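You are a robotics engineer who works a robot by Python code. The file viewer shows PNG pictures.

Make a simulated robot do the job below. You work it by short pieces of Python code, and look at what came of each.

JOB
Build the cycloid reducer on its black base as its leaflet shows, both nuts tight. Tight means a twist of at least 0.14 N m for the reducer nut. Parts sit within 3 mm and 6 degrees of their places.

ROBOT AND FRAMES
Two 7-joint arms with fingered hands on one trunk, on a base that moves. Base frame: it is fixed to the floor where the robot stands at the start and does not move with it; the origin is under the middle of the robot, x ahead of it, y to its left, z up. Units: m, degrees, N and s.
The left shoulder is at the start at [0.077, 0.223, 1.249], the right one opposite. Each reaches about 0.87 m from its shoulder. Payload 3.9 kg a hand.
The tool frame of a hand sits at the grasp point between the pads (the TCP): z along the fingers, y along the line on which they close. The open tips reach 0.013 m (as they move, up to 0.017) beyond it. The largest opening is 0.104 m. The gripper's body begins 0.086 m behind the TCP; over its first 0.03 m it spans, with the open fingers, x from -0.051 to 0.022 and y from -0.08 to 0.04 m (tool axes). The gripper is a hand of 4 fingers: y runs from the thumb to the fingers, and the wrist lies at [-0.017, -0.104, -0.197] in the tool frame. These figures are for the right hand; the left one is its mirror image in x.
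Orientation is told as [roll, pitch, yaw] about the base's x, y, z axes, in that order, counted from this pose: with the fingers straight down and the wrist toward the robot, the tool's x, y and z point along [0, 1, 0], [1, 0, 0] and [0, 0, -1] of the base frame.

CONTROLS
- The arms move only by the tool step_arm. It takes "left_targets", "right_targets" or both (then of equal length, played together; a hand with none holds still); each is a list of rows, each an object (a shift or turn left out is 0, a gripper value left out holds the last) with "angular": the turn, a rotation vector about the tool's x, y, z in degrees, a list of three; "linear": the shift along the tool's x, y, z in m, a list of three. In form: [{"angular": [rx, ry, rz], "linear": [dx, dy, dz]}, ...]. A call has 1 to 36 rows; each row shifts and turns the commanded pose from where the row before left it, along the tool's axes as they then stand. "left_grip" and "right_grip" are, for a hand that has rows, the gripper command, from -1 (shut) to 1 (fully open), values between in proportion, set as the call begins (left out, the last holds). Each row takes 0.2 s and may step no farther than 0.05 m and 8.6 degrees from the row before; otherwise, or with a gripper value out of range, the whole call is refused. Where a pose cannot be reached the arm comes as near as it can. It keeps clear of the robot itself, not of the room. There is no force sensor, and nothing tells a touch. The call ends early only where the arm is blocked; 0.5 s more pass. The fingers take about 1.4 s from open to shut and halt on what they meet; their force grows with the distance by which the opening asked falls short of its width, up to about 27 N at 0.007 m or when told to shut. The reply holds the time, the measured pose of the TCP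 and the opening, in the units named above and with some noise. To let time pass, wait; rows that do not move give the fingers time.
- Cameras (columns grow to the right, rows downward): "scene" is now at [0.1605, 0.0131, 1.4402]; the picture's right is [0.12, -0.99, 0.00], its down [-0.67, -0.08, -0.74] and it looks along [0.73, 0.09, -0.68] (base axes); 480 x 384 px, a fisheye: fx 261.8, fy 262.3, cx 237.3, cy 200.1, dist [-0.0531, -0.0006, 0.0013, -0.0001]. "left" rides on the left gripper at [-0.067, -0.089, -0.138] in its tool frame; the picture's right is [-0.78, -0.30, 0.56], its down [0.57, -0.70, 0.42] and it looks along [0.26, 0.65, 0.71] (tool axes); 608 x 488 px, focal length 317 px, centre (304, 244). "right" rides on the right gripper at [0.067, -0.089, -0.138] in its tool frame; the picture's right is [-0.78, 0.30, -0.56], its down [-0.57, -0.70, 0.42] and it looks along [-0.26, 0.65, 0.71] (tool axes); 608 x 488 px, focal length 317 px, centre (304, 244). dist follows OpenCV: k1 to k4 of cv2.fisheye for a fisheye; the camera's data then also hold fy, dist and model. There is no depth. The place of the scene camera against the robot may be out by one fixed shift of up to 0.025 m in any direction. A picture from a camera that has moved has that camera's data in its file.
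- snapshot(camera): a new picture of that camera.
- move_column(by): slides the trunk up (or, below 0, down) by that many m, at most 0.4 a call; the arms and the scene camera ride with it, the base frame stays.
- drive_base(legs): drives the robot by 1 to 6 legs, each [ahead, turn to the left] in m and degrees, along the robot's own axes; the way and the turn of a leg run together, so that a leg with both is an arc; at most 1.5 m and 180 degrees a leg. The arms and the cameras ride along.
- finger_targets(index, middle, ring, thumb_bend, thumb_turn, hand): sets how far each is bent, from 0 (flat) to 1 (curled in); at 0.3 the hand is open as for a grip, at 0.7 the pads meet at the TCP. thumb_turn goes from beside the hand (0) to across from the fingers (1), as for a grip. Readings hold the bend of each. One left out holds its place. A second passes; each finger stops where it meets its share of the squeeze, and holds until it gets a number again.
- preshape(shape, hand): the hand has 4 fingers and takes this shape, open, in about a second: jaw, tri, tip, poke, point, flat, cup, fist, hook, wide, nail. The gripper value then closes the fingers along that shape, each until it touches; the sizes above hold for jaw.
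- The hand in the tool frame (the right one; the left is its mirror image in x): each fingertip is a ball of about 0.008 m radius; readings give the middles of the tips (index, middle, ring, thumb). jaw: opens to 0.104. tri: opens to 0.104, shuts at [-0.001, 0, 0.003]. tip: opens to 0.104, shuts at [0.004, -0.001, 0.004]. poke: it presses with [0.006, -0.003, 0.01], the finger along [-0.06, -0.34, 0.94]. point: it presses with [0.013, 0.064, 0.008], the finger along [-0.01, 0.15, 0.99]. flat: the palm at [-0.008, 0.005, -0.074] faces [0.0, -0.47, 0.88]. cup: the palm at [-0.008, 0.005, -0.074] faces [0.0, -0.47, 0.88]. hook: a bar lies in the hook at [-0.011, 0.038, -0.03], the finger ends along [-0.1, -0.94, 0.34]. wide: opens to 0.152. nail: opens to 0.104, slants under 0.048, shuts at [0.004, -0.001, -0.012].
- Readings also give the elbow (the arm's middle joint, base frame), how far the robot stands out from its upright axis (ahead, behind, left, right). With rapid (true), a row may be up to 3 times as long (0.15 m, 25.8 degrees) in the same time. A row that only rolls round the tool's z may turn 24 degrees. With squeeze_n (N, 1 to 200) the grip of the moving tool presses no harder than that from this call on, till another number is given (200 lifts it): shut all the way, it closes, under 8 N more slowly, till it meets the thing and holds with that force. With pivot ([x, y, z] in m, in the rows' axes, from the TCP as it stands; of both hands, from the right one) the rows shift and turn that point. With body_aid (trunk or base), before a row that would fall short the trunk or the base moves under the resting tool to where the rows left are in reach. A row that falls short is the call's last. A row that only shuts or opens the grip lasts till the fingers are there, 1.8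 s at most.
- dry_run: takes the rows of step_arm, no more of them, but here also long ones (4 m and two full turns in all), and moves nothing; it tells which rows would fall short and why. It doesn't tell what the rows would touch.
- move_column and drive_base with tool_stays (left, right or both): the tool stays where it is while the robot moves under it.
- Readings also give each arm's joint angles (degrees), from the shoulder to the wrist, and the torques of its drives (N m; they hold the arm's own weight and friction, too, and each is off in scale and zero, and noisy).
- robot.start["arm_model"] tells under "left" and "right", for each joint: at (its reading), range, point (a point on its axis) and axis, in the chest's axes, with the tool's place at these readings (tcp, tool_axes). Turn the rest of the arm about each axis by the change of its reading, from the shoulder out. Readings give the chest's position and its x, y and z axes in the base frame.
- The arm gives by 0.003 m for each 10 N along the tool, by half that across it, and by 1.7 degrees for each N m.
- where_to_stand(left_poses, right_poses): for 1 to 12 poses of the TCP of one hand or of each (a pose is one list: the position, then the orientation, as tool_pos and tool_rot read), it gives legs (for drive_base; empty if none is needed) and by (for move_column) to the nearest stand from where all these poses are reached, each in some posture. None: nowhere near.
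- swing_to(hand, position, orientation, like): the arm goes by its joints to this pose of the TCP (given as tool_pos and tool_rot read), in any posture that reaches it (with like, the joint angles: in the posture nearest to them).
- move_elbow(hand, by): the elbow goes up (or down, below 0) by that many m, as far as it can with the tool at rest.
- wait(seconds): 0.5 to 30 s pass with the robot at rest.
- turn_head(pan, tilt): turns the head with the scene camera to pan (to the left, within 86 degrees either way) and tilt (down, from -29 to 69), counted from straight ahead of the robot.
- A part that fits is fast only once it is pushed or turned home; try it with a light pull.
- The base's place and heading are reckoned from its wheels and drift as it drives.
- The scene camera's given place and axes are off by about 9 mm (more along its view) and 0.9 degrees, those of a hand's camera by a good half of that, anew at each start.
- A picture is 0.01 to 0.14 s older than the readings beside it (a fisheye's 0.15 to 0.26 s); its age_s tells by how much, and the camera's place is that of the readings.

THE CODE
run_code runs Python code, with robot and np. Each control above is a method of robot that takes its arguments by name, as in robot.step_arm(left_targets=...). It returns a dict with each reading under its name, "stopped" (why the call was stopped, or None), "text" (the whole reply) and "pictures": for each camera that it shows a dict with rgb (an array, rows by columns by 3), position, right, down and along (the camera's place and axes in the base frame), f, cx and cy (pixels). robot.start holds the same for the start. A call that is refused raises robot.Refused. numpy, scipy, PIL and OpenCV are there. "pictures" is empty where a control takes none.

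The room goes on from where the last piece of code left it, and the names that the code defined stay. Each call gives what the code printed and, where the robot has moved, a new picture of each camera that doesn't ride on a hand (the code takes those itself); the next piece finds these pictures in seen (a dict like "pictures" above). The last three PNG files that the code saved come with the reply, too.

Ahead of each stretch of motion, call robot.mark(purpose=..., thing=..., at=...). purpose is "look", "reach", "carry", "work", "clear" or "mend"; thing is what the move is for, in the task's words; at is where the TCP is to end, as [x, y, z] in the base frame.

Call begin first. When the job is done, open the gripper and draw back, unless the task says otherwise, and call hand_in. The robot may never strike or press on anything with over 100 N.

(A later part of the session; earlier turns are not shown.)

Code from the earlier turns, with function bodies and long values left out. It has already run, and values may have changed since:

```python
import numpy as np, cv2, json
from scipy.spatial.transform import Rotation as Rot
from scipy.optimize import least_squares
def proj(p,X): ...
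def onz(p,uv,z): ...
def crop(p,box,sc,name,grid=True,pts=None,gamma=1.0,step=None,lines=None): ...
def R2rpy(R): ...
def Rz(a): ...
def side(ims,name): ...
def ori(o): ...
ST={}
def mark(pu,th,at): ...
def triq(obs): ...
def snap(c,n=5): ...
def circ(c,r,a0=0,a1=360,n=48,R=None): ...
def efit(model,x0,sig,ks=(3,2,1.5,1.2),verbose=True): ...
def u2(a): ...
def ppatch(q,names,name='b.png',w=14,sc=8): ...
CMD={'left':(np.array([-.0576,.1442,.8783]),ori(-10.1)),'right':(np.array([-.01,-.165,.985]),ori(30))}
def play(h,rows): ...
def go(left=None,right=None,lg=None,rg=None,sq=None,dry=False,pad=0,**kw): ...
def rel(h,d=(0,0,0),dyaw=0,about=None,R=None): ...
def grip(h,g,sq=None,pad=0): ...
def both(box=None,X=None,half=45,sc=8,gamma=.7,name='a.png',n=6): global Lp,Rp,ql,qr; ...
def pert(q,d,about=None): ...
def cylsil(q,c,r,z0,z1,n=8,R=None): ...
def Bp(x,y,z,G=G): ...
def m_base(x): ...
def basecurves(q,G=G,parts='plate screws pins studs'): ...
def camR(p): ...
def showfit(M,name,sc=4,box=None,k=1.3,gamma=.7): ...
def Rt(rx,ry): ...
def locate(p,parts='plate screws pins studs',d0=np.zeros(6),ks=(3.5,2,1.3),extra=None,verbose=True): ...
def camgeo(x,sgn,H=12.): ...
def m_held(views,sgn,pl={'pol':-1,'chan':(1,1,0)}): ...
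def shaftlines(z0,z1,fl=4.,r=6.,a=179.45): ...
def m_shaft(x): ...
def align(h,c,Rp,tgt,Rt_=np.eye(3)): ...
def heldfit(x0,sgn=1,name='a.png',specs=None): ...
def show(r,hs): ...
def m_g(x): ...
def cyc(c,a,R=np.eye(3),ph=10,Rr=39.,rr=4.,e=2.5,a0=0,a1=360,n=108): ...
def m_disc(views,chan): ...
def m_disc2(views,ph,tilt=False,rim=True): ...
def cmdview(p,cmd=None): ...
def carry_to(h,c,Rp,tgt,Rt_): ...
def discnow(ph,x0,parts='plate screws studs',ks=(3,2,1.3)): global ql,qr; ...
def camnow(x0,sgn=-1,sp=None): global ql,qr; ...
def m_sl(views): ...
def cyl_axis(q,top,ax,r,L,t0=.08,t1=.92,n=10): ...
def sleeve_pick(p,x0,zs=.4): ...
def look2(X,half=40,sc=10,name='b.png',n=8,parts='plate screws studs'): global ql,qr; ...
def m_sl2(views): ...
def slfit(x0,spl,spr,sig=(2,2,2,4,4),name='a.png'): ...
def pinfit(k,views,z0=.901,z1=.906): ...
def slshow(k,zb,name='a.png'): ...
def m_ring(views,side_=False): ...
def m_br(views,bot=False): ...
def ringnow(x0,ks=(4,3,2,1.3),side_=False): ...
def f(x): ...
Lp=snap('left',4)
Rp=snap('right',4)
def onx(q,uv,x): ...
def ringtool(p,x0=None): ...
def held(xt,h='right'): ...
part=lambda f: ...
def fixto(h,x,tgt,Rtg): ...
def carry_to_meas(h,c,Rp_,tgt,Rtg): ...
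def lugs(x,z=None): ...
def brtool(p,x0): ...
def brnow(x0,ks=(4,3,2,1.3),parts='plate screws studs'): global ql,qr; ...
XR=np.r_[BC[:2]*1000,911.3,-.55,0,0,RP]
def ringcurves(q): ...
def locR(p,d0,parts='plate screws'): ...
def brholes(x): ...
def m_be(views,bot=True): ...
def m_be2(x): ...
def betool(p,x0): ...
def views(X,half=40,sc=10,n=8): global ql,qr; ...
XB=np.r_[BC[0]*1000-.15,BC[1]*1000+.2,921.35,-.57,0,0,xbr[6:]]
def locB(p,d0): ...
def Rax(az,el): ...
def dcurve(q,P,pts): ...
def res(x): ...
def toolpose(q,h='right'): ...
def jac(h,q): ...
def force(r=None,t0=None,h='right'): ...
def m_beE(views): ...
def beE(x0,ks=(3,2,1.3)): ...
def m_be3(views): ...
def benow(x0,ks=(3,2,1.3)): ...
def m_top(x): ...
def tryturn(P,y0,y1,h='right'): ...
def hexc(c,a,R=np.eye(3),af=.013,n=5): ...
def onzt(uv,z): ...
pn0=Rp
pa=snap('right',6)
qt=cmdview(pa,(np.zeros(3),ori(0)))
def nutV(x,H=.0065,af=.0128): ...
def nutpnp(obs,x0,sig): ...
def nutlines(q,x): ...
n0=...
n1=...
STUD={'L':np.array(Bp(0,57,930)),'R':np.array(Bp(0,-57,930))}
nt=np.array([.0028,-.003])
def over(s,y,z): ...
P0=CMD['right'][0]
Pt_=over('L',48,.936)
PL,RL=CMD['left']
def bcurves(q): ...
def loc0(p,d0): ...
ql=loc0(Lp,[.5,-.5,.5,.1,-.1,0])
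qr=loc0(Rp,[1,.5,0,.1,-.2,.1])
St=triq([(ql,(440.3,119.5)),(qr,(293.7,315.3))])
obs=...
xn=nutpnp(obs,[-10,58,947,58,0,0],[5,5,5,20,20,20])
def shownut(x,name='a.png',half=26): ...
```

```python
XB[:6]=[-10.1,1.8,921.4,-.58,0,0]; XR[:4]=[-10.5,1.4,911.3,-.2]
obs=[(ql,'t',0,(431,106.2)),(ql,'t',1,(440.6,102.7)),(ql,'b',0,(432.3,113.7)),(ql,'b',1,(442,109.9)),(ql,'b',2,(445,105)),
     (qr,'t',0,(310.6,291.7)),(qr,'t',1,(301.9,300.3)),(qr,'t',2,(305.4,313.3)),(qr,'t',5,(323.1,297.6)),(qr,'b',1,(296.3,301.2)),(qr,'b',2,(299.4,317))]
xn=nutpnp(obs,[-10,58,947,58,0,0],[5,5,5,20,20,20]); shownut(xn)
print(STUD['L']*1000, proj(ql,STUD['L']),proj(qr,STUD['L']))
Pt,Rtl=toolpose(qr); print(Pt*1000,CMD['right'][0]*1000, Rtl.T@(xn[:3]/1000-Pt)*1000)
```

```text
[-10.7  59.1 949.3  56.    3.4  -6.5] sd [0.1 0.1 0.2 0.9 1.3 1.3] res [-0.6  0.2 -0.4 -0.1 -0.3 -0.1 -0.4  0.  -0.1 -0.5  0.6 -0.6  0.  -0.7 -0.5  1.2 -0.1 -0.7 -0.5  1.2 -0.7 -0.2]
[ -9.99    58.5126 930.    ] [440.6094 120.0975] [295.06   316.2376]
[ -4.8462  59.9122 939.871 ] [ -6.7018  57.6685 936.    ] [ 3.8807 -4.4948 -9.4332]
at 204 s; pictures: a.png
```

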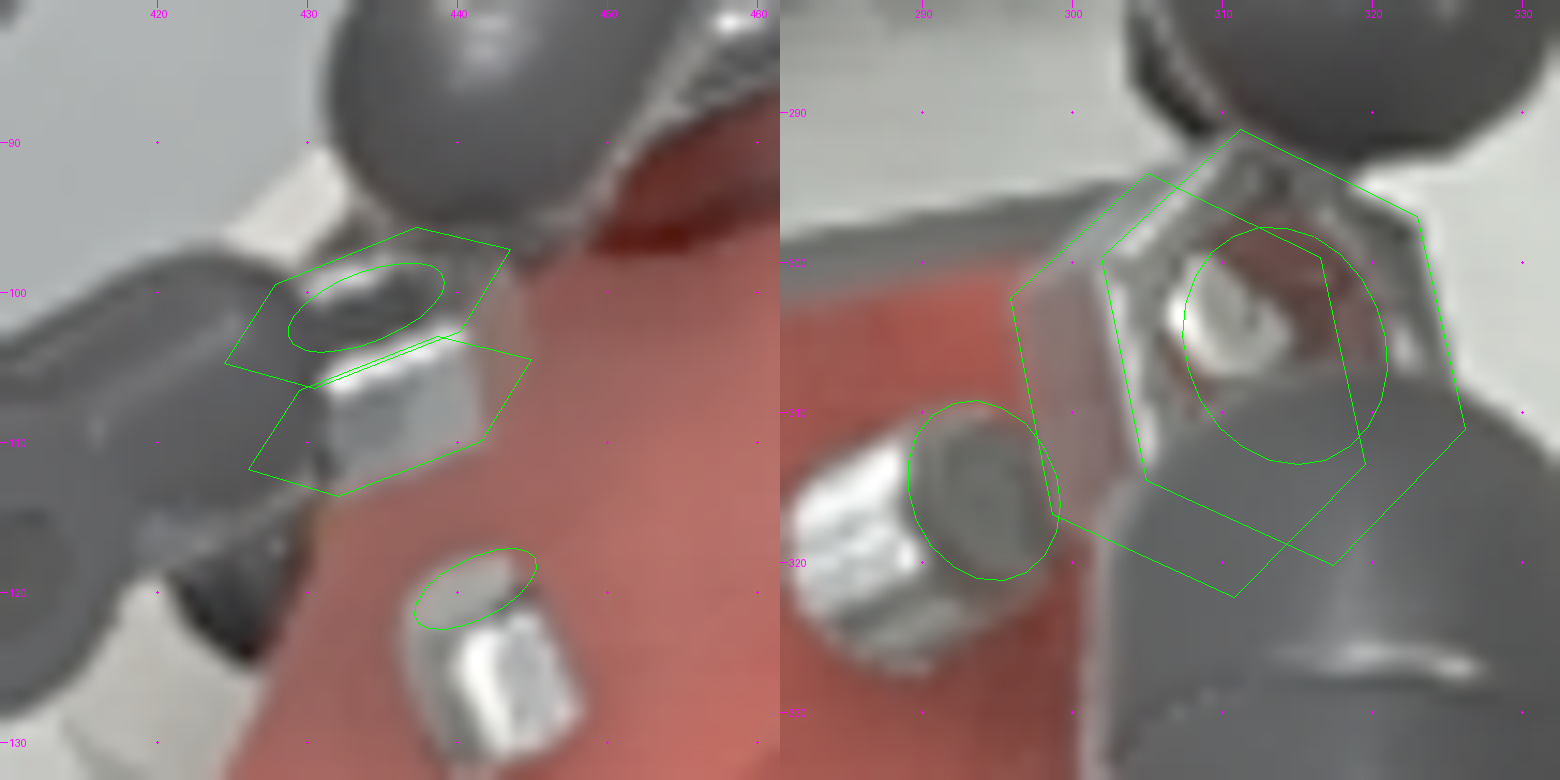

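```python
Rn_=Rt(xn[4],xn[5])@Rz(xn[3]); cb=xn[:3]/1000-Rn_[:,2]*.0065
tgt=np.array([-.0104,.0589,.9325])
w1=carry_to_meas('right',cb,Rn_,tgt,Rt(.4,-.8)@Rz(xn[3]))
print(R2rpy(w1[1]))
mark('carry','reducer nut',w1[0])
r=go(right=[w1],v=.004,w=2.5)
both(X=STUD['L']+[0,0,.003],half=26,sc=15,n=8,name='b.png')
ql=loc0(Lp,[.9,0,.5,-.06,0,-.07]); qr=loc0(Rp,[1.5,1.5,.5,0,-.05,.25])
```

```text
[ 2.2526  6.0969 48.1189]
right at [ -6.9  58.1 926.6] err [0.9 1.4 1.1] rpy [ 1.99  6.01 47.97] w 0.0075 q [95.6, 42.2, -105.6, 94.6, -93.9, 31.3, -149.9] tips [[8.0, 9.2, -11.9], [-11.7, -2.9, -55.8], [-30.2, -4.7, -63.0], [1.5, -14.7, -12.9]]
   tq [15.41, 3.88, 7.86, -2.72, 0.77, -0.64, -0.05]
left view shift [ 0.71 -0.03  0.51 -0.03  0.   -0.09] n 112 inl 83 med 0.14
right view shift [0.54 0.97 0.1  0.17 0.02 0.12] n 66 inl 49 med 0.13
at 205 s; pictures: scene, b.png
```

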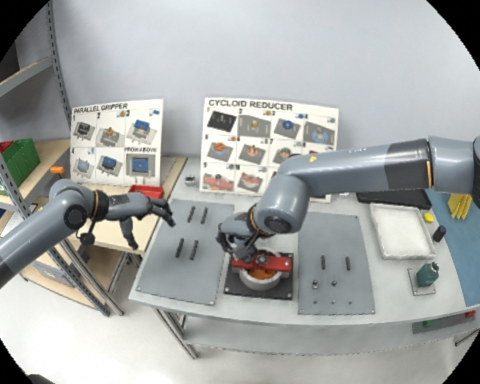

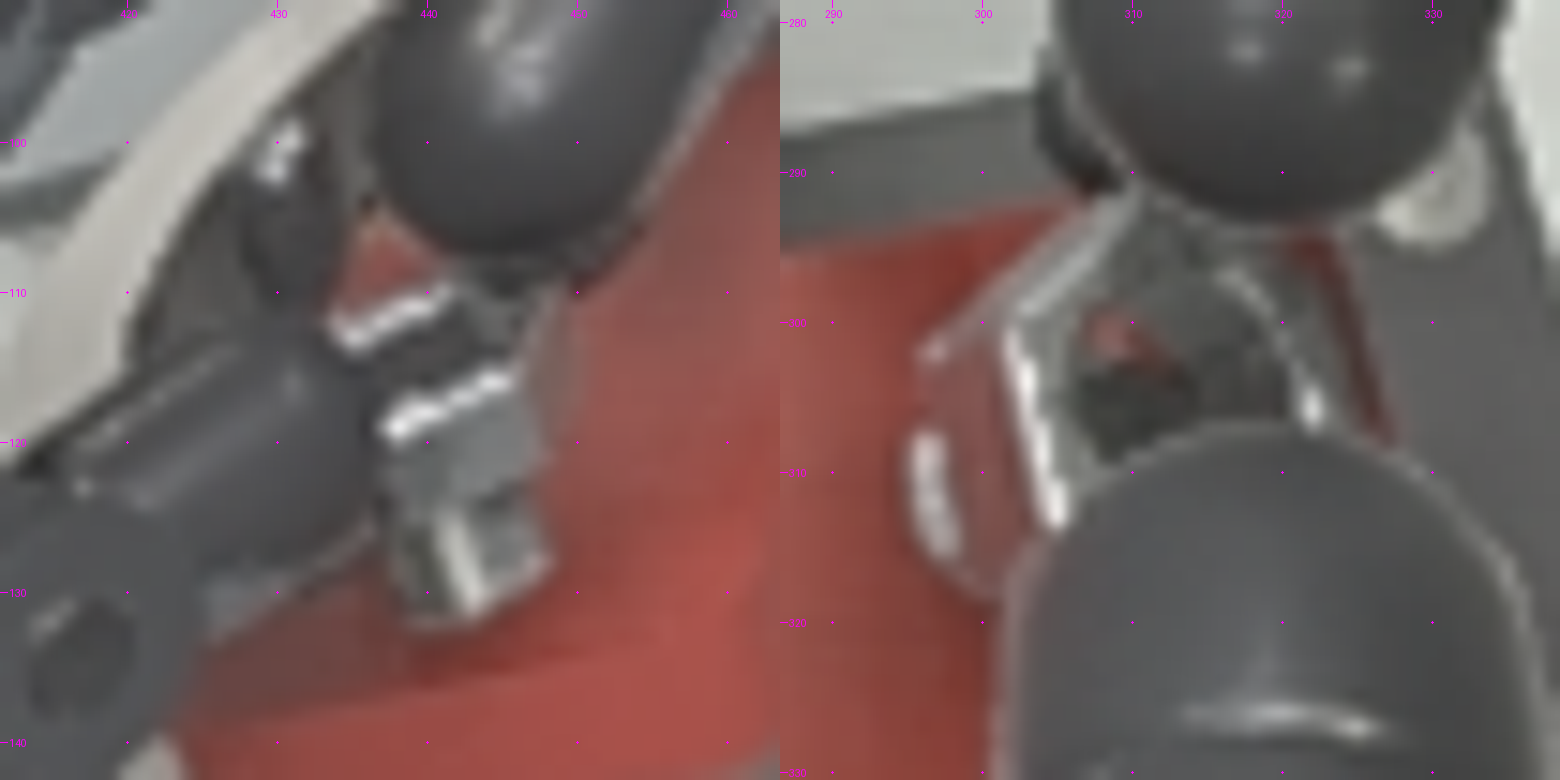

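```python
obsR=[(qr,'t',0,(310.6,291.5)),(qr,'t',1,(301.7,300.3)),(qr,'t',2,(305.2,313.6)),(qr,'t',5,(322.6,297.6)),(qr,'b',1,(296.1,301.8)),(qr,'b',2,(299.2,317.5))]
obs=[(ql,'t',0,(436.8,119.5)),(ql,'t',1,(445.8,115.7)),(ql,'b',2,(450.3,118.8))]+obsR
xn=nutpnp(obs,[-10.4,58.9,939,56,0,0],[5,5,5,20,3,3]); St=np.array([-.0104,.0589,.9303]); shownut(xn)
Pt,Rtl=toolpose(qr); print(Pt*1000,CMD['right'][0]*1000, Rtl.T@(xn[:3]/1000-Pt)*1000, (Pt+Rtl@[.0039,-.0045,-.0094])*1000)
print('stud foot',onz(ql,(443.3,128.3),.9214)*1000, proj(ql,[[-.0104,.0589,.9214],[-.010,.0585,.9214]]))
```

```text
[-10.7  58.8 935.6  57.3   2.9  -2.9] sd [0.2 0.1 0.2 0.9 1.2 1.3] res [-0.6  0.7 -0.3  0.4 -0.  -1.4  0.4 -0.1  0.  -0.1 -0.5  1.4  0.3 -0.8 -0.2  0.5 -0.5 -0.8]
[ -6.4311  58.9639 926.8601] [ -7.7971  56.6639 925.4589] [ 3.3333 -3.8666 -8.2192] [-11.4066  58.7335 936.8106]
stud foot [ -9.6469  58.4026 921.4   ] [[444.022  128.4878]
 [443.6813 128.284 ]]
at 205 s; pictures: a.png
```

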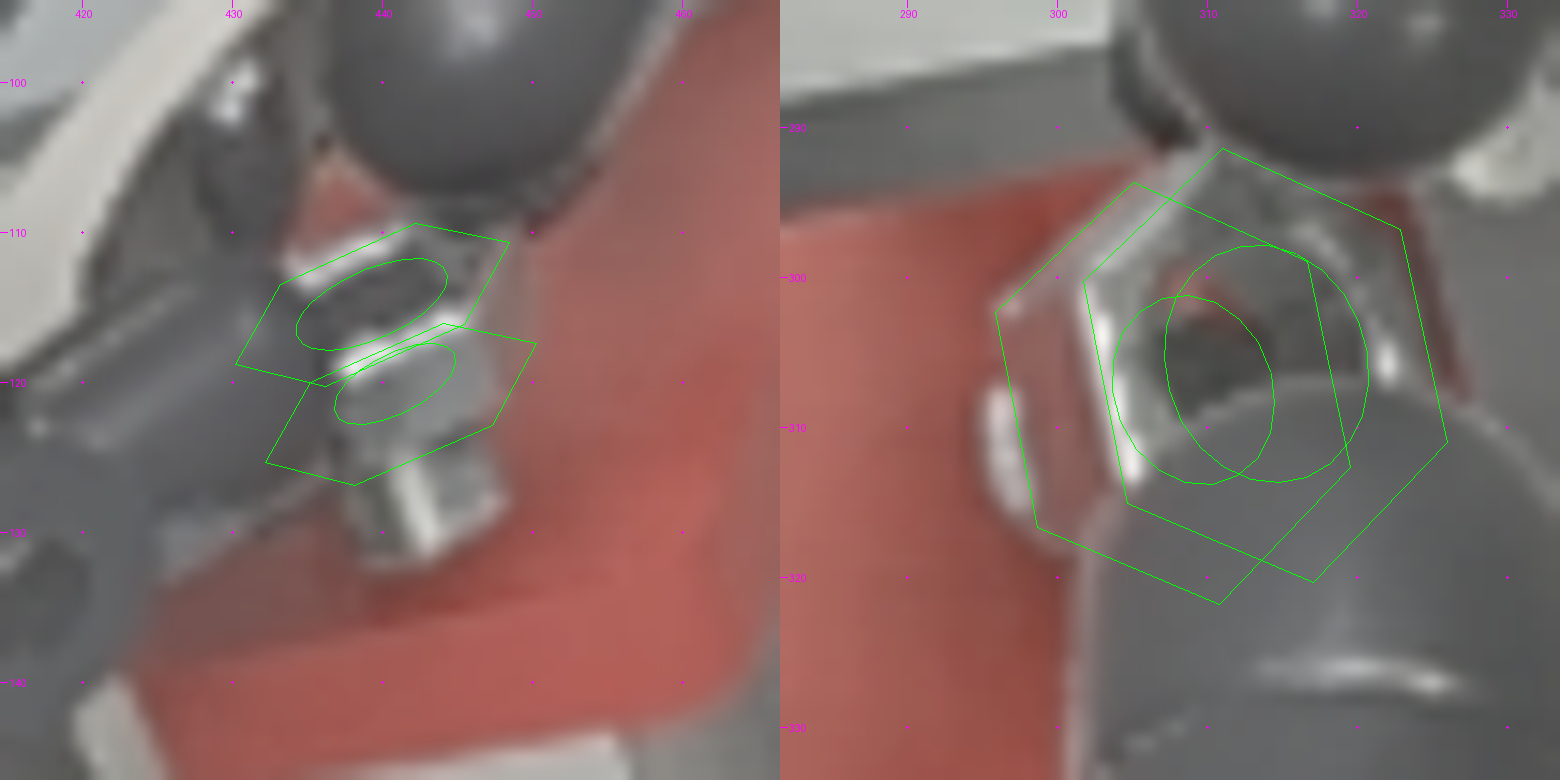

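```python
TQ0=np.array(ST['right_joint torques']); pnA=(Lp,Rp)
w1=rel('right',(.1,-.3,-2.2))
mark('carry','reducer nut',w1[0])
r=go(right=[w1],n=2); force()
def nview(s,half=26,sc=15,n=6):
    global ql,qr
    both(X=STUD[s]+[0,0,.001],half=half,sc=sc,n=n,name='b.png')
    ql=loc0(Lp,[.8,0,.5,-.05,0,-.07]); qr=loc0(Rp,[1,1,.3,0,-.05,.15])
    Pt,Rtl=toolpose(qr); print('TCP',(Pt*1000).round(1),'cmd',(CMD['right'][0]*1000).round(1),'stud in tool',(Rtl.T@(STUD[s]-Pt)*1000).round(1))
nview('L')
```

```text
right at [ -6.2  57.6 924.6] err [1.5 1.3 1.3] rpy [ 2.05  6.   47.97] w 0.0075 q [95.5, 42.2, -105.6, 94.5, -94.0, 31.1, -149.8] tips [[8.0, 9.2, -11.9], [-11.7, -2.9, -55.8], [-30.2, -4.7, -63.0], [1.3, -14.7, -12.8]]
   tq [14.77, 3.89, 7.12, -2.2, 0.75, -0.51, -0.15]
force on hand [0.6 0.4 1.2] 1.4
left view shift [ 0.52  0.01  0.55 -0.11 -0.04 -0.12] n 113 inl 86 med 0.13
right view shift [0.55 1.02 0.47 0.14 0.06 0.11] n 66 inl 48 med 0.18
TCP [ -5.8  58.6 925.2] cmd [ -7.7  56.4 923.3] stud in tool [ 3.3 -3.4 -4.4]
at 205 s; pictures: scene, b.png
```

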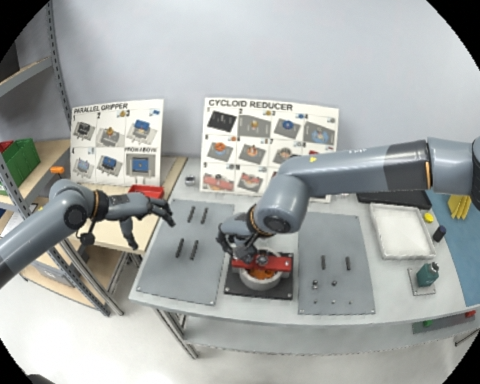

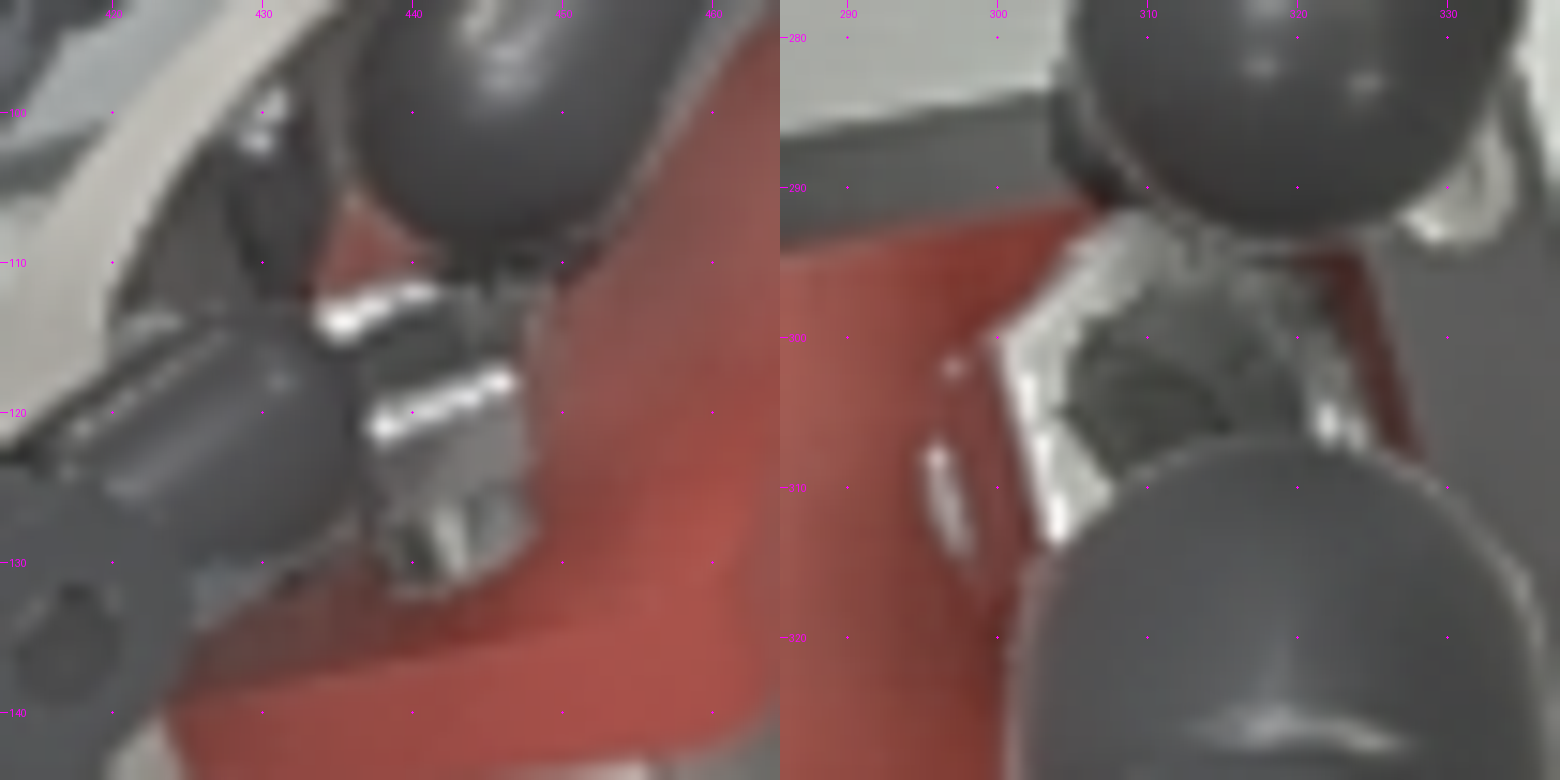

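```python
obsR=[(qr,'t',0,(308.5,291.2)),(qr,'t',1,(299.7,300.2)),(qr,'t',2,(303.7,313.8)),(qr,'t',5,(320.7,295.6)),(qr,'b',1,(295.8,301.8)),(qr,'b',2,(299.2,317.5))]
obs=[(ql,'t',0,(437,121.3)),(ql,'t',1,(446.8,117.7)),(ql,'t',2,(449.3,111.5))]+obsR
xn=nutpnp(obs,[-10.4,58.9,934,56,0,0],[5,5,5,20,10,10]); shownut(xn)
```

```text
[-11.1  59.  934.7  58.9  -2.3  -7.2] sd [0.2 0.1 0.2 0.9 1.5 1.5] res [ 0.3  0.3 -0.2 -0.1 -0.2  0.   0.4 -0.6 -0.  -0.3 -0.1  0.6  1.  -0.3 -0.8  1.1 -0.4 -0.5]
at 205 s; pictures: a.png
```

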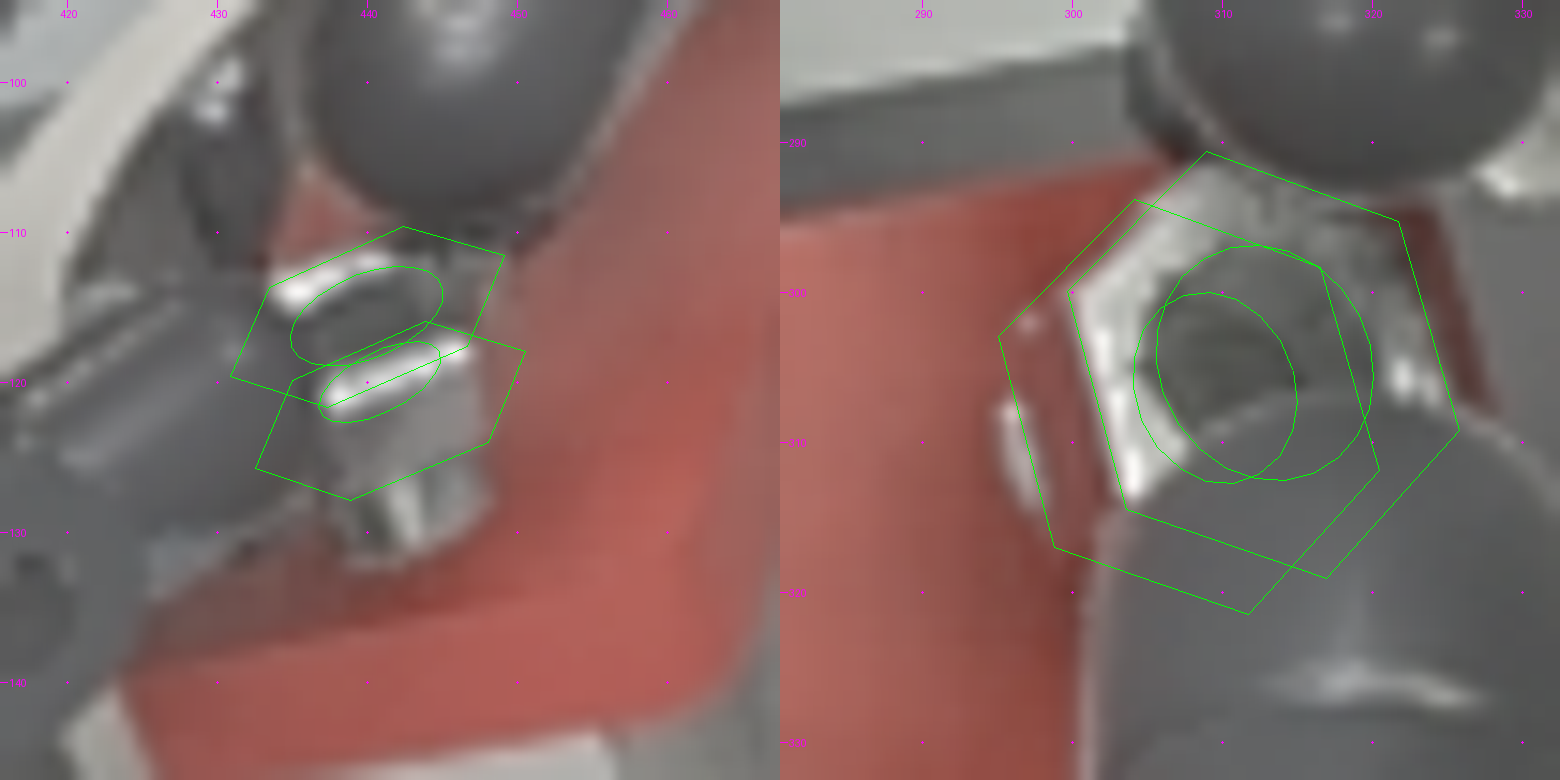

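```python
def send(h,rows,g=None,sq=None,**kw):
    a={h+'_targets':rows}
    if g is not None:a[h+'_grip']=g
    if sq is not None:a['squeeze_n']=sq
    r=robot.step_arm(**a,**kw); CMD[h]=play(h,rows); show(r,[h]); return r
def rows_from(P0,R0,poses):
    rows=[];P,R=P0,R0
    for Pn,Rn in poses:
        rows.append({'linear':[float(x) for x in R.T@(Pn-P)],'angular':[float(x) for x in np.degrees(Rot.from_matrix(R.T@Rn).as_rotvec())]});P,R=Pn,Rn
    return rows
P0,R0=CMD['right']; piv=P0+R0@[.0035,-.0035,-.005]
sh=np.array([.0006,-.0005,0]); poses=[]
angs=np.r_[0,4,np.arange(12,121,8.3)]
for i,a in enumerate(angs):
    D=Rz(-a); poses.append((piv+D@(P0-piv)+sh+[0,0,-.0008*min(1,i/2)-.0005*a/120],D@R0))
mark('work','reducer nut',poses[-1][0])
r=send('right',rows_from(P0,R0,poses)); print(angs[-1])
nview('L')
```

```text
right at [-11.6  55.2 924. ] err [2.1 3.1 2.1] rpy [  2.11   5.97 -71.86] w 0.0072 q [96.1, 17.0, -99.4, 75.0, -95.2, 91.4, -30.1] tips [[8.1, 8.7, -12.4], [-11.7, -2.9, -55.8], [-30.2, -4.7, -63.0], [0.2, -14.8, -12.9]]
   tq [14.33, 5.44, 5.55, -2.44, 0.56, 0.41, -0.12]
119.9
left view shift [ 0.85 -0.32  1.59 -0.    0.12 -0.03] n 116 inl 90 med 0.17
right view shift [-1.57 -2.36 -0.9   0.08  0.11 -0.05] n 93 inl 82 med 0.08
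TCP [-13.1  52.8 923.2] cmd [-13.7  52.1 922. ] stud in tool [ 4.9 -5.2 -6.1]
at 209 s; pictures: scene, b.png
```

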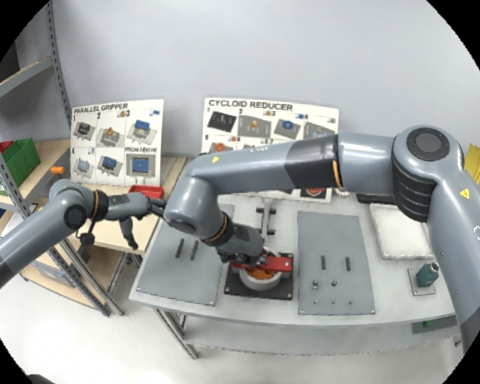

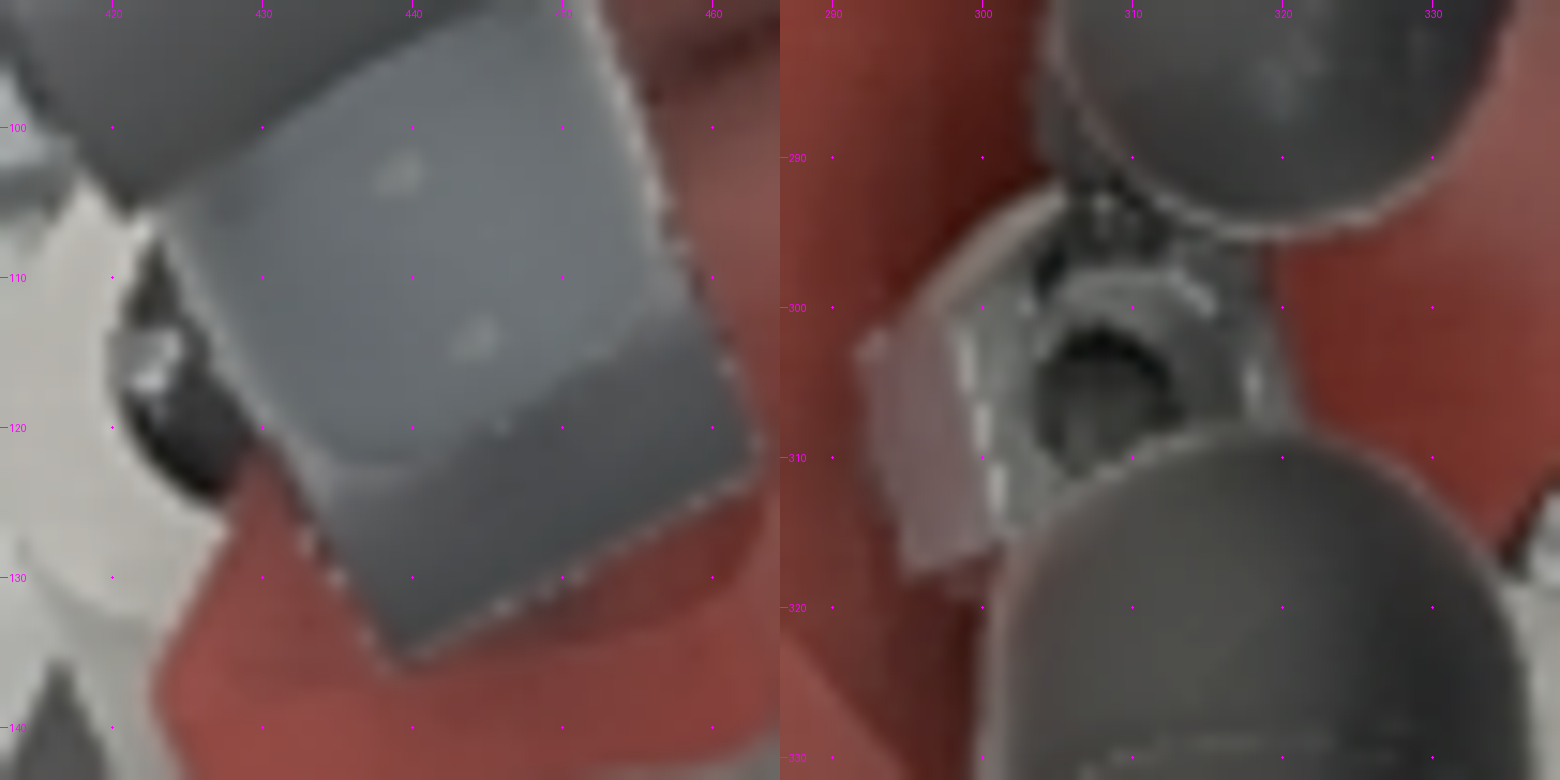

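```python
def nutaxis(obs,s,x0,sxy=.3):
    return nutpnp(obs,[STUD[s][0]*1000,STUD[s][1]*1000]+list(x0),[sxy,sxy,5,20,10,10])
obsR=[(qr,'t',0,(306.8,292.2)),(qr,'t',1,(297.5,300.8)),(qr,'t',2,(301.2,315.5)),(qr,'t',5,(318.2,296.5)),(qr,'b',1,(291.5,302.8)),(qr,'b',2,(294.8,318))]
xn=nutaxis(obsR,'L',[933,-62,0,0]); St=STUD['L']; 
def shownutR(x,name='a.png'):
    u=proj(qr,x[:3]/1000-[0,0,.004]).round().astype(int)
    side([crop(qr,(u[0]-26,u[1]-26,u[0]+26,u[1]+26),15,None,gamma=.5,lines=nutlines(qr,x)+[proj(qr,circ(St,.003,n=20,a1=359)[0])]),crop(qr,(u[0]-130,u[1]-130,u[0]+130,u[1]+130),3,None,gamma=.6)],name)
shownutR(xn); print(proj(qr,St))
```

```text
[ -9.7  58.4 931.7 -60.8  -0.9  -1.8] sd [0.1 0.3 0.5 1.  1.6 1.6] res [-0.2 -0.5  0.2  0.1 -0.   0.2  0.2  0.4 -0.   0.4 -0.1 -0.4]
[308.4895 307.2796]
at 209 s; pictures: a.png
```

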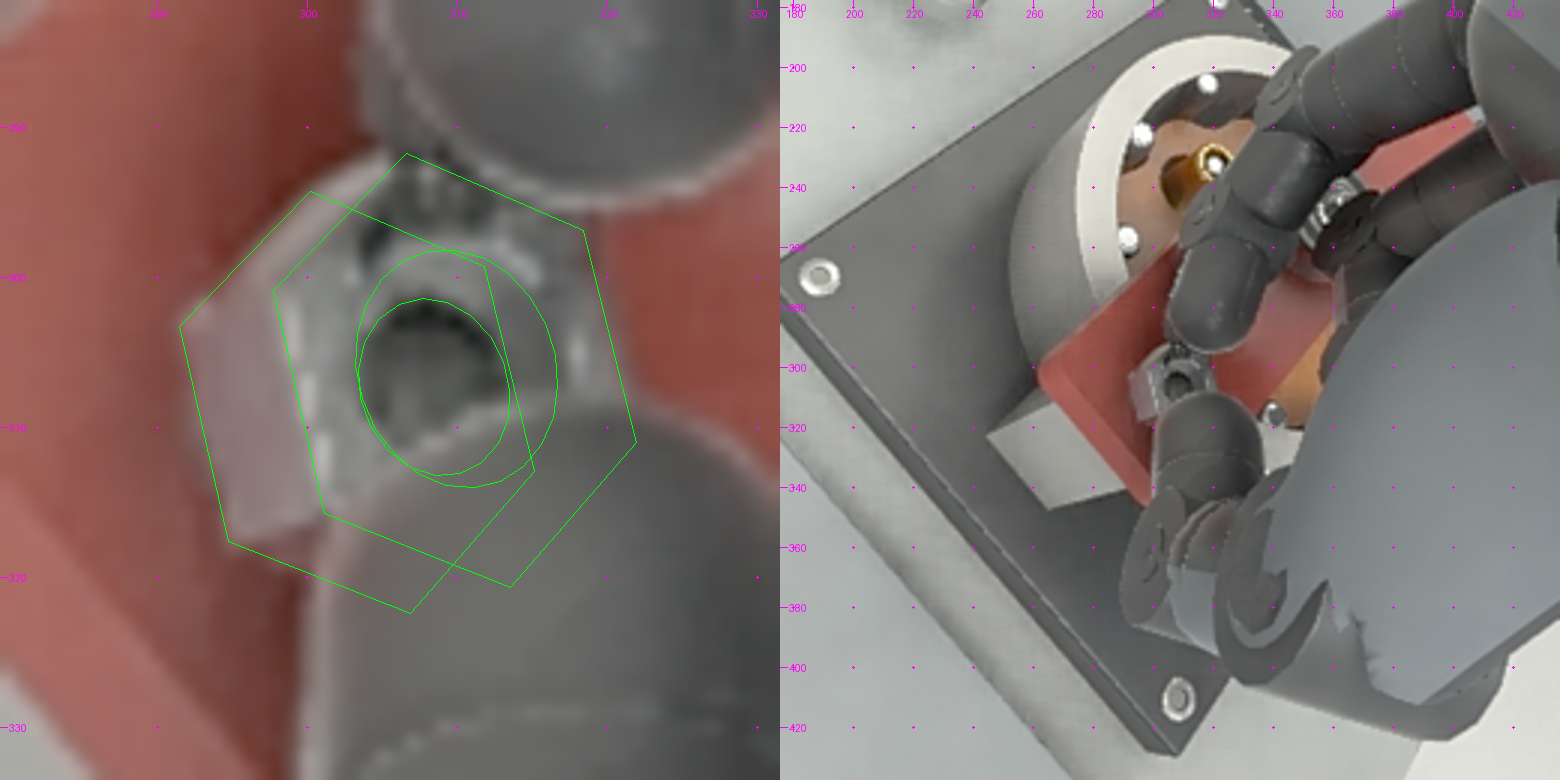

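```python
PV=np.array([.00325,-.0023,0]); SO=np.array([.0007,.0018,0])
def at(s,yaw,z):
    R=ori(yaw); P=STUD[s]-SO-R@PV; return np.r_[P[:2],z],R
def rollrows(h,deg,step=20,g=None,sq=None,pv=None):
    """pure roll about the nut's axis; deg>0 is clockwise from above"""
    pv=PV if pv is None else pv; n=int(np.ceil(abs(deg)/step-1e-9)); w=np.ones(n+1); w[0]=w[-1]=.5; w=w/w.sum()*deg
    a={h+'_targets':[{'angular':[0,0,float(x)]} for x in w],'pivot':[float(x) for x in pv]}
    if g is not None:a[h+'_grip']=g
    if sq is not None:a['squeeze_n']=sq
    r=robot.step_arm(**a); P,R=CMD[h]; Rn=R@Rot.from_rotvec([0,0,deg],degrees=True).as_matrix(); CMD[h]=(P+R@pv-Rn@pv,Rn); show(r,[h]); return r
y0=R2rpy(CMD['right'][1])[2]; print(y0)
w1=at('L',y0-20,.9217); print(w1[0],CMD['right'][0])
mark('work','reducer nut',at('L',y0-120,.9217)[0])
r=go(right=[w1],n=3,ease=False)
r=rollrows('right',100)
nview('L')
```

```text
-71.78111036255483
[-0.014   0.0545  0.9217] [-0.0137  0.0521  0.922 ]
right at [-14.2  56.2 922.5] err [-0.2  1.6  0.8] rpy [  0.05   0.18 -91.78] w 0.0075 q [93.9, 7.9, -99.2, 58.1, -88.1, 102.4, -21.6] tips [[8.2, 8.7, -12.3], [-11.7, -2.9, -55.8], [-30.2, -4.7, -63.0], [-0.3, -15.4, -13.4]]
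   tq [15.85, 3.16, 5.36, -3.64, 0.45, 0.01, -0.08]
right at [-11.6  61.6 922.5] err [0.7 1.3 0.8] rpy [  0.41  -0.15 167.85] w 0.007 q [76.9, 14.8, -82.6, 43.7, -62.1, 96.0, 53.7] tips [[8.2, 8.7, -12.3], [-11.7, -2.9, -55.8], [-30.2, -4.7, -63.0], [0.1, -14.9, -13.4]]
   tq [17.39, 4.45, 5.14, -1.05, 1.05, 0.06, -0.02]
left view shift [ 0.28 -1.08  1.72 -0.08 -0.15  0.08] n 113 inl 88 med 0.16
right view shift [-1.05  0.56  0.8  -0.02  0.32  0.46] n 90 inl 67 med 0.19
TCP [-13.   62.2 923.2] cmd [-12.3  60.4 921.7] stud in tool [ 3.  -3.6 -6.8]
at 212 s; pictures: scene, b.png
```

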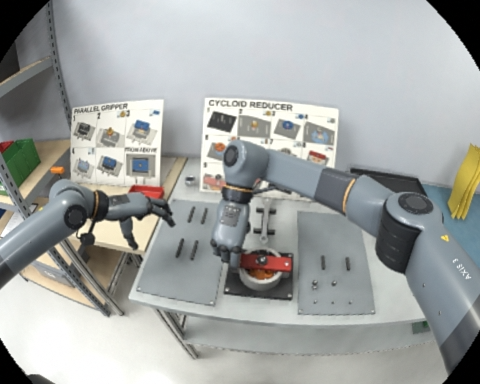

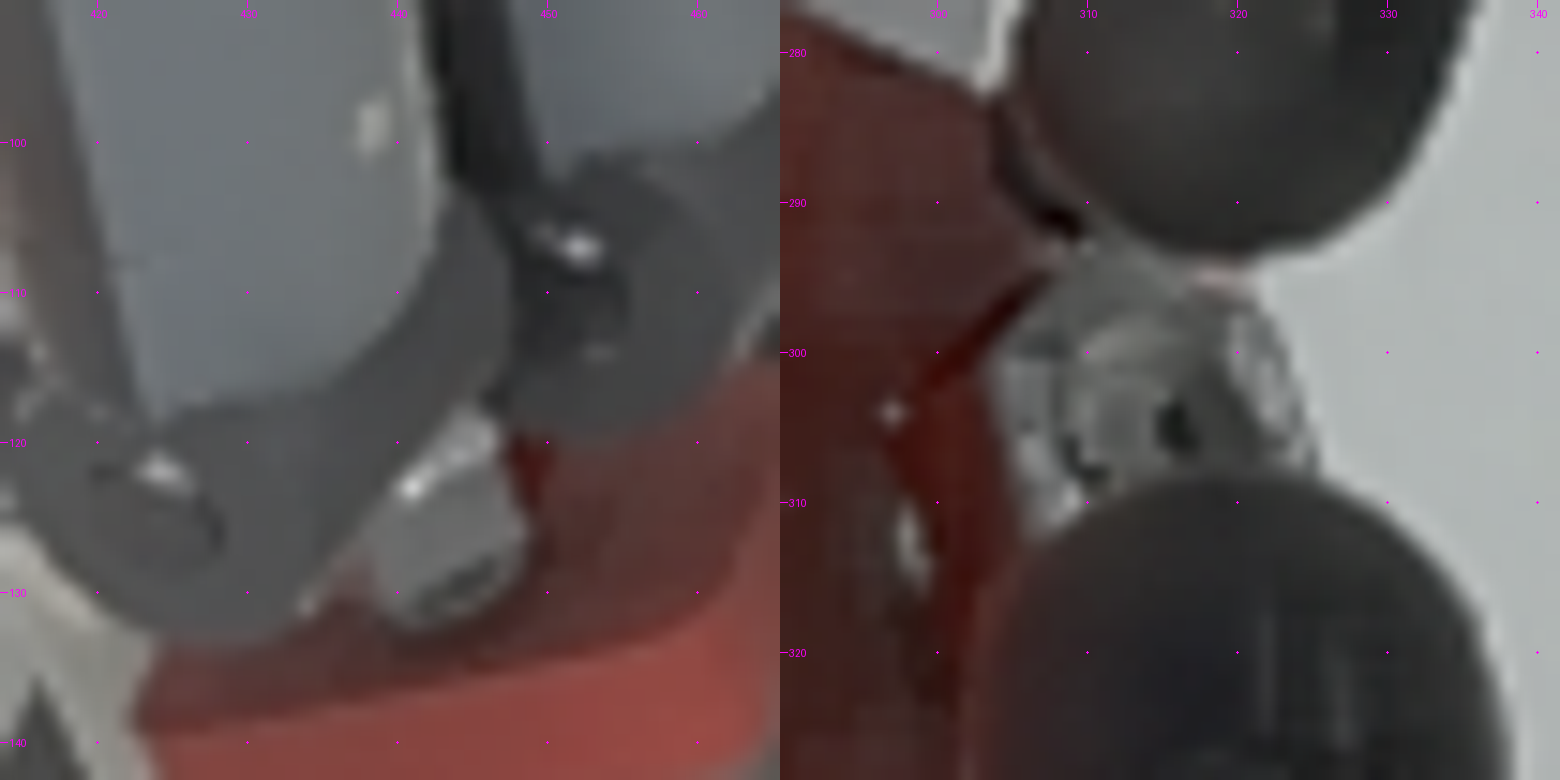

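```python
obs=[(ql,'t',5,(446.6,120.4)),(ql,'b',5,(448.7,126.2)),(ql,'b',4,(439.2,130.5)),
     (qr,'t',0,(311.2,291.5)),(qr,'t',1,(303.2,300.4)),(qr,'t',5,(321.5,295.8)),(qr,'b',1,(296.8,304))]
xn=nutaxis(obs,'L',[932,-182,0,0],.5); shownut(xn)
```

```text
[ -10.2   58.7  932.  -179.2   -0.2   -2.3] sd [0.1 0.1 0.2 0.9 1.8 1.6] res [-0.  -0.5 -0.1  0.1  0.5  0.2 -0.5 -0.1  0.4 -0.4  0.6  0.5 -0.4  0.3]
at 212 s; pictures: a.png
```

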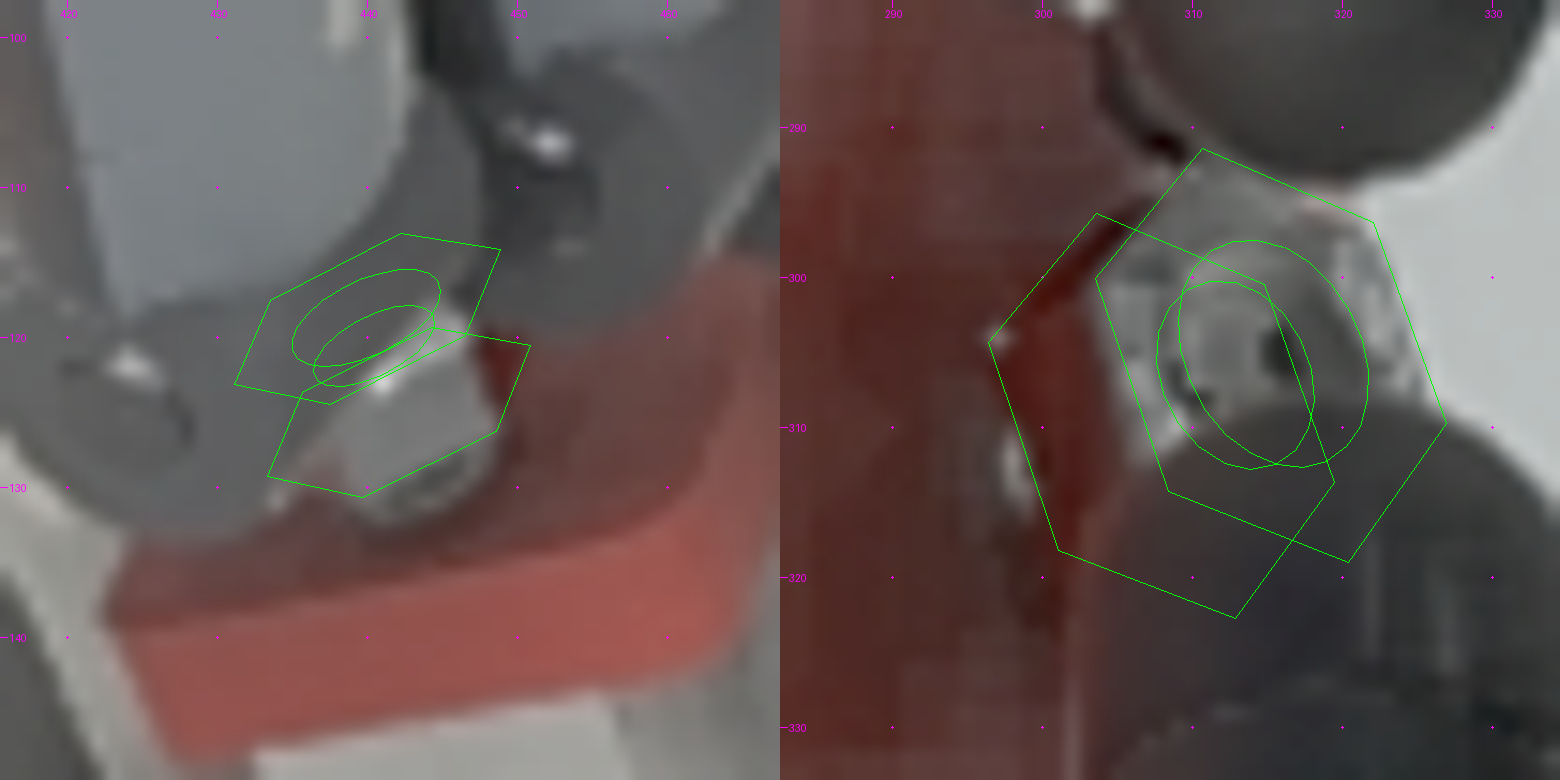

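```python
mark('work','reducer nut',at('L',48.2,.9217)[0])
t0=ST['time']
r=grip('right',-.6); print(r['time']-t0)
if r['right_width']>.016:
    r=rollrows('right',-240,step=23.5); print(r['time']-t0)
nview('L')
```

```text
right at [-11.3  61.9 922.2] err [1.  1.6 0.5] rpy [  0.26  -0.06 167.95] w 0.0211 q [76.9, 14.8, -82.6, 43.9, -62.2, 95.9, 53.6] tips [[9.2, 16.1, -11.9], [-10.2, -4.0, -46.2], [-29.7, -7.5, -55.0], [1.9, -19.3, -12.8]]
   tq [17.26, 2.83, 5.63, -0.87, 1.5, 0.39, -0.04]
1.4000000000000057
right at [ -6.8  58.3 922.3] err [-0.1  2.1  0.6] rpy [-0.11 -0.23 48.54] w 0.0211 q [110.1, 35.9, -121.4, 98.5, -108.3, 16.3, -123.6] tips [[9.2, 16.1, -11.9], [-10.2, -4.0, -46.2], [-30.1, -6.8, -54.1], [1.9, -19.3, -12.8]]
   tq [14.8, 3.99, 5.53, -4.21, 0.55, -0.54, -0.07]
4.199999999999989
left view shift [ 1.15  0.53  0.29 -0.1   0.07 -0.03] n 109 inl 84 med 0.17
right view shift [ 0.16  0.51  0.47  0.01  0.02 -0.09] n 64 inl 48 med 0.16
TCP [ -6.5  58.8 922.8] cmd [ -6.7  56.3 921.7] stud in tool [ 2.4 -2.5 -7.2]
at 216 s; pictures: scene, b.png
```

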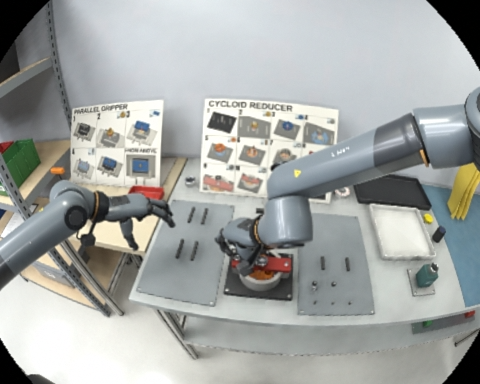

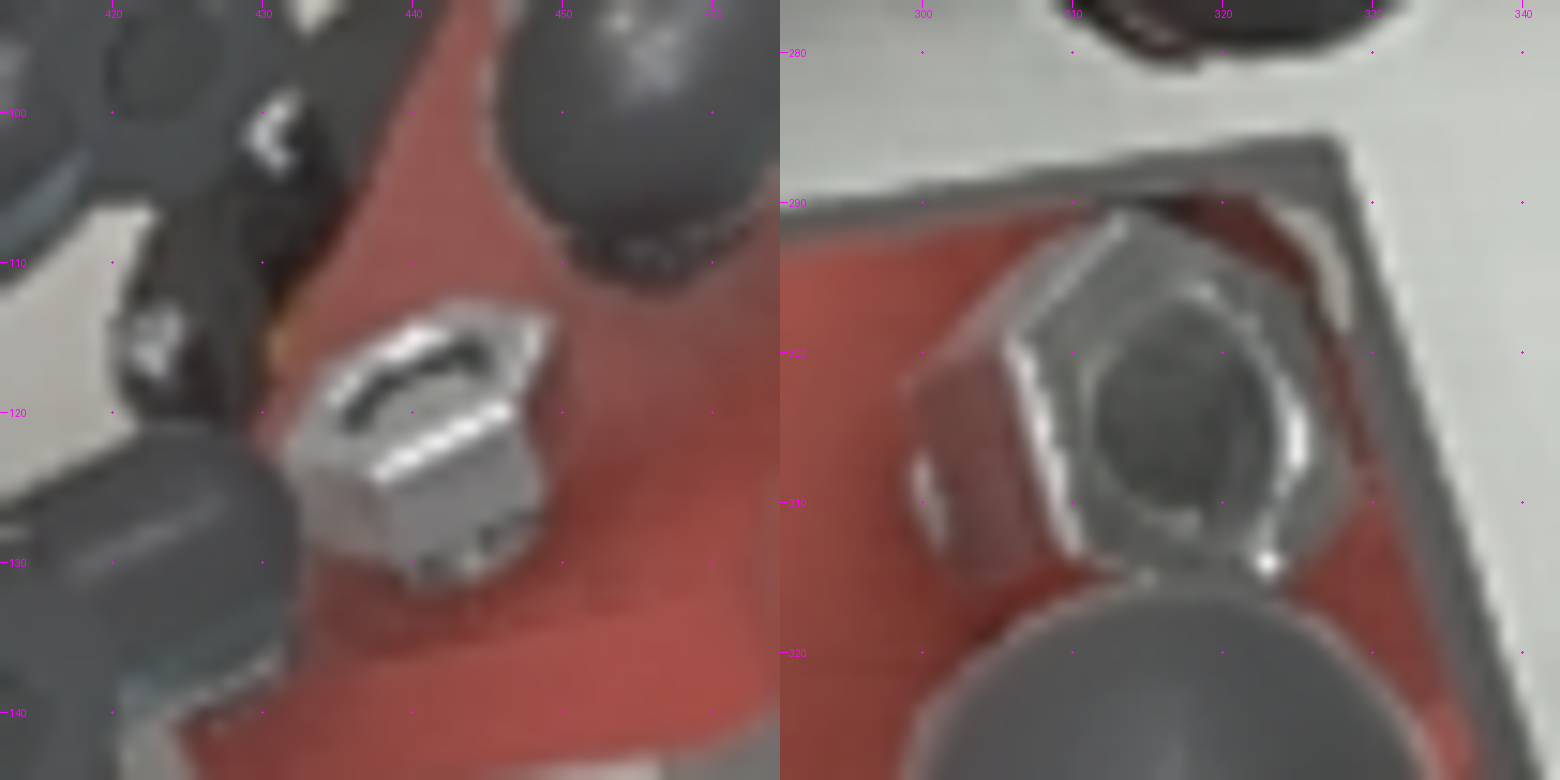

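```python
NL=[(ql,qr)]
def stroke(s,deg,z,sq=9,y0=48.2,back=True):
    mark('work','reducer nut',at(s,y0-deg,z)[0]); t0=ST['time']
    w=at(s,y0,z); r=go(right=[w],rg=-1,sq=sq,n=1,pad=2)
    r=rollrows('right',deg,step=23); print('bend',r['right_bend'])
    pe=snap('right',2)
    if back:
        r=go(right=[rel('right')],rg=-.6,n=1,pad=1)
        if r['right_width']>.016: r=rollrows('right',-deg,step=23.5)
        else: print('NOT OPEN')
    print('time',r['time']-t0); return pe
pe=stroke('L',300,.921)
nview('L'); NL.append((ql,qr))
side([crop(q,(414,96,466,148),12,None,gamma=.7) for q,_ in NL[-2:]]+[crop(pe,(290,277,342,329),12,None,gamma=.6)],'a.png')
```

```text
right at [ -5.   58.4 920.8] err [ 1.7  2.1 -0.2] rpy [ 0.1 -0.2 48.1] w 0.0074 q [109.9, 35.8, -121.4, 98.2, -108.0, 16.4, -123.5] tips [[7.3, 8.9, -12.0], [-10.8, -3.7, -53.2], [-29.9, -5.4, -59.8], [0.6, -14.9, -14.4]]
   tq [13.75, 5.35, 4.17, -3.7, 0.35, -0.05, -0.07]
right at [ -7.7  62.9 922.3] err [0.6 3.  1.3] rpy [  0.07  -0.2  107.59] w 0.0055 q [67.1, 37.0, -77.3, 75.5, -65.3, 57.3, 110.0] tips [[8.3, 7.8, -11.2], [-11.2, -1.6, -56.4], [-29.6, -4.7, -64.1], [0.0, -15.5, -13.2]]
   tq [15.72, 3.9, 7.89, -0.12, 1.36, 0.09, -0.08]
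bend [0.75, 1.0, 1.0, 0.5, 1.0]
right at [ -6.2  61.9 921.8] err [2.1 2.  0.8] rpy [ -0.23  -0.17 107.98] w 0.0216 q [67.1, 36.9, -77.3, 75.5, -65.4, 57.4, 109.5] tips [[10.0, 17.2, -12.4], [-11.6, -2.4, -45.6], [-30.4, -7.1, -53.3], [-0.2, -19.1, -13.7]]
   tq [15.91, 2.72, 7.78, 0.23, 1.39, -0.31, -0.08]
right at [ -5.8  57.9 921.5] err [0.9 1.6 0.5] rpy [-0.31  0.02 48.35] w 0.0216 q [108.8, 36.6, -120.1, 98.4, -108.3, 17.6, -124.9] tips [[10.0, 17.2, -12.4], [-11.6, -2.4, -45.6], [-30.4, -7.1, -53.3], [-0.2, -19.1, -13.7]]
   tq [14.24, 4.64, 5.94, -4.27, 0.64, -0.51, -0.05]
time 10.0
left view shift [ 1.05  0.68  0.19 -0.12  0.05 -0.03] n 106 inl 82 med 0.17
right view shift [ 0.25  1.36  0.76 -0.09 -0.02  0.26] n 62 inl 48 med 0.15
TCP [ -5.8  59.3 922.2] cmd [ -6.7  56.3 921. ] stud in tool [ 2.5 -3.4 -7.8]
at 226 s; pictures: scene, b.png, a.png
```

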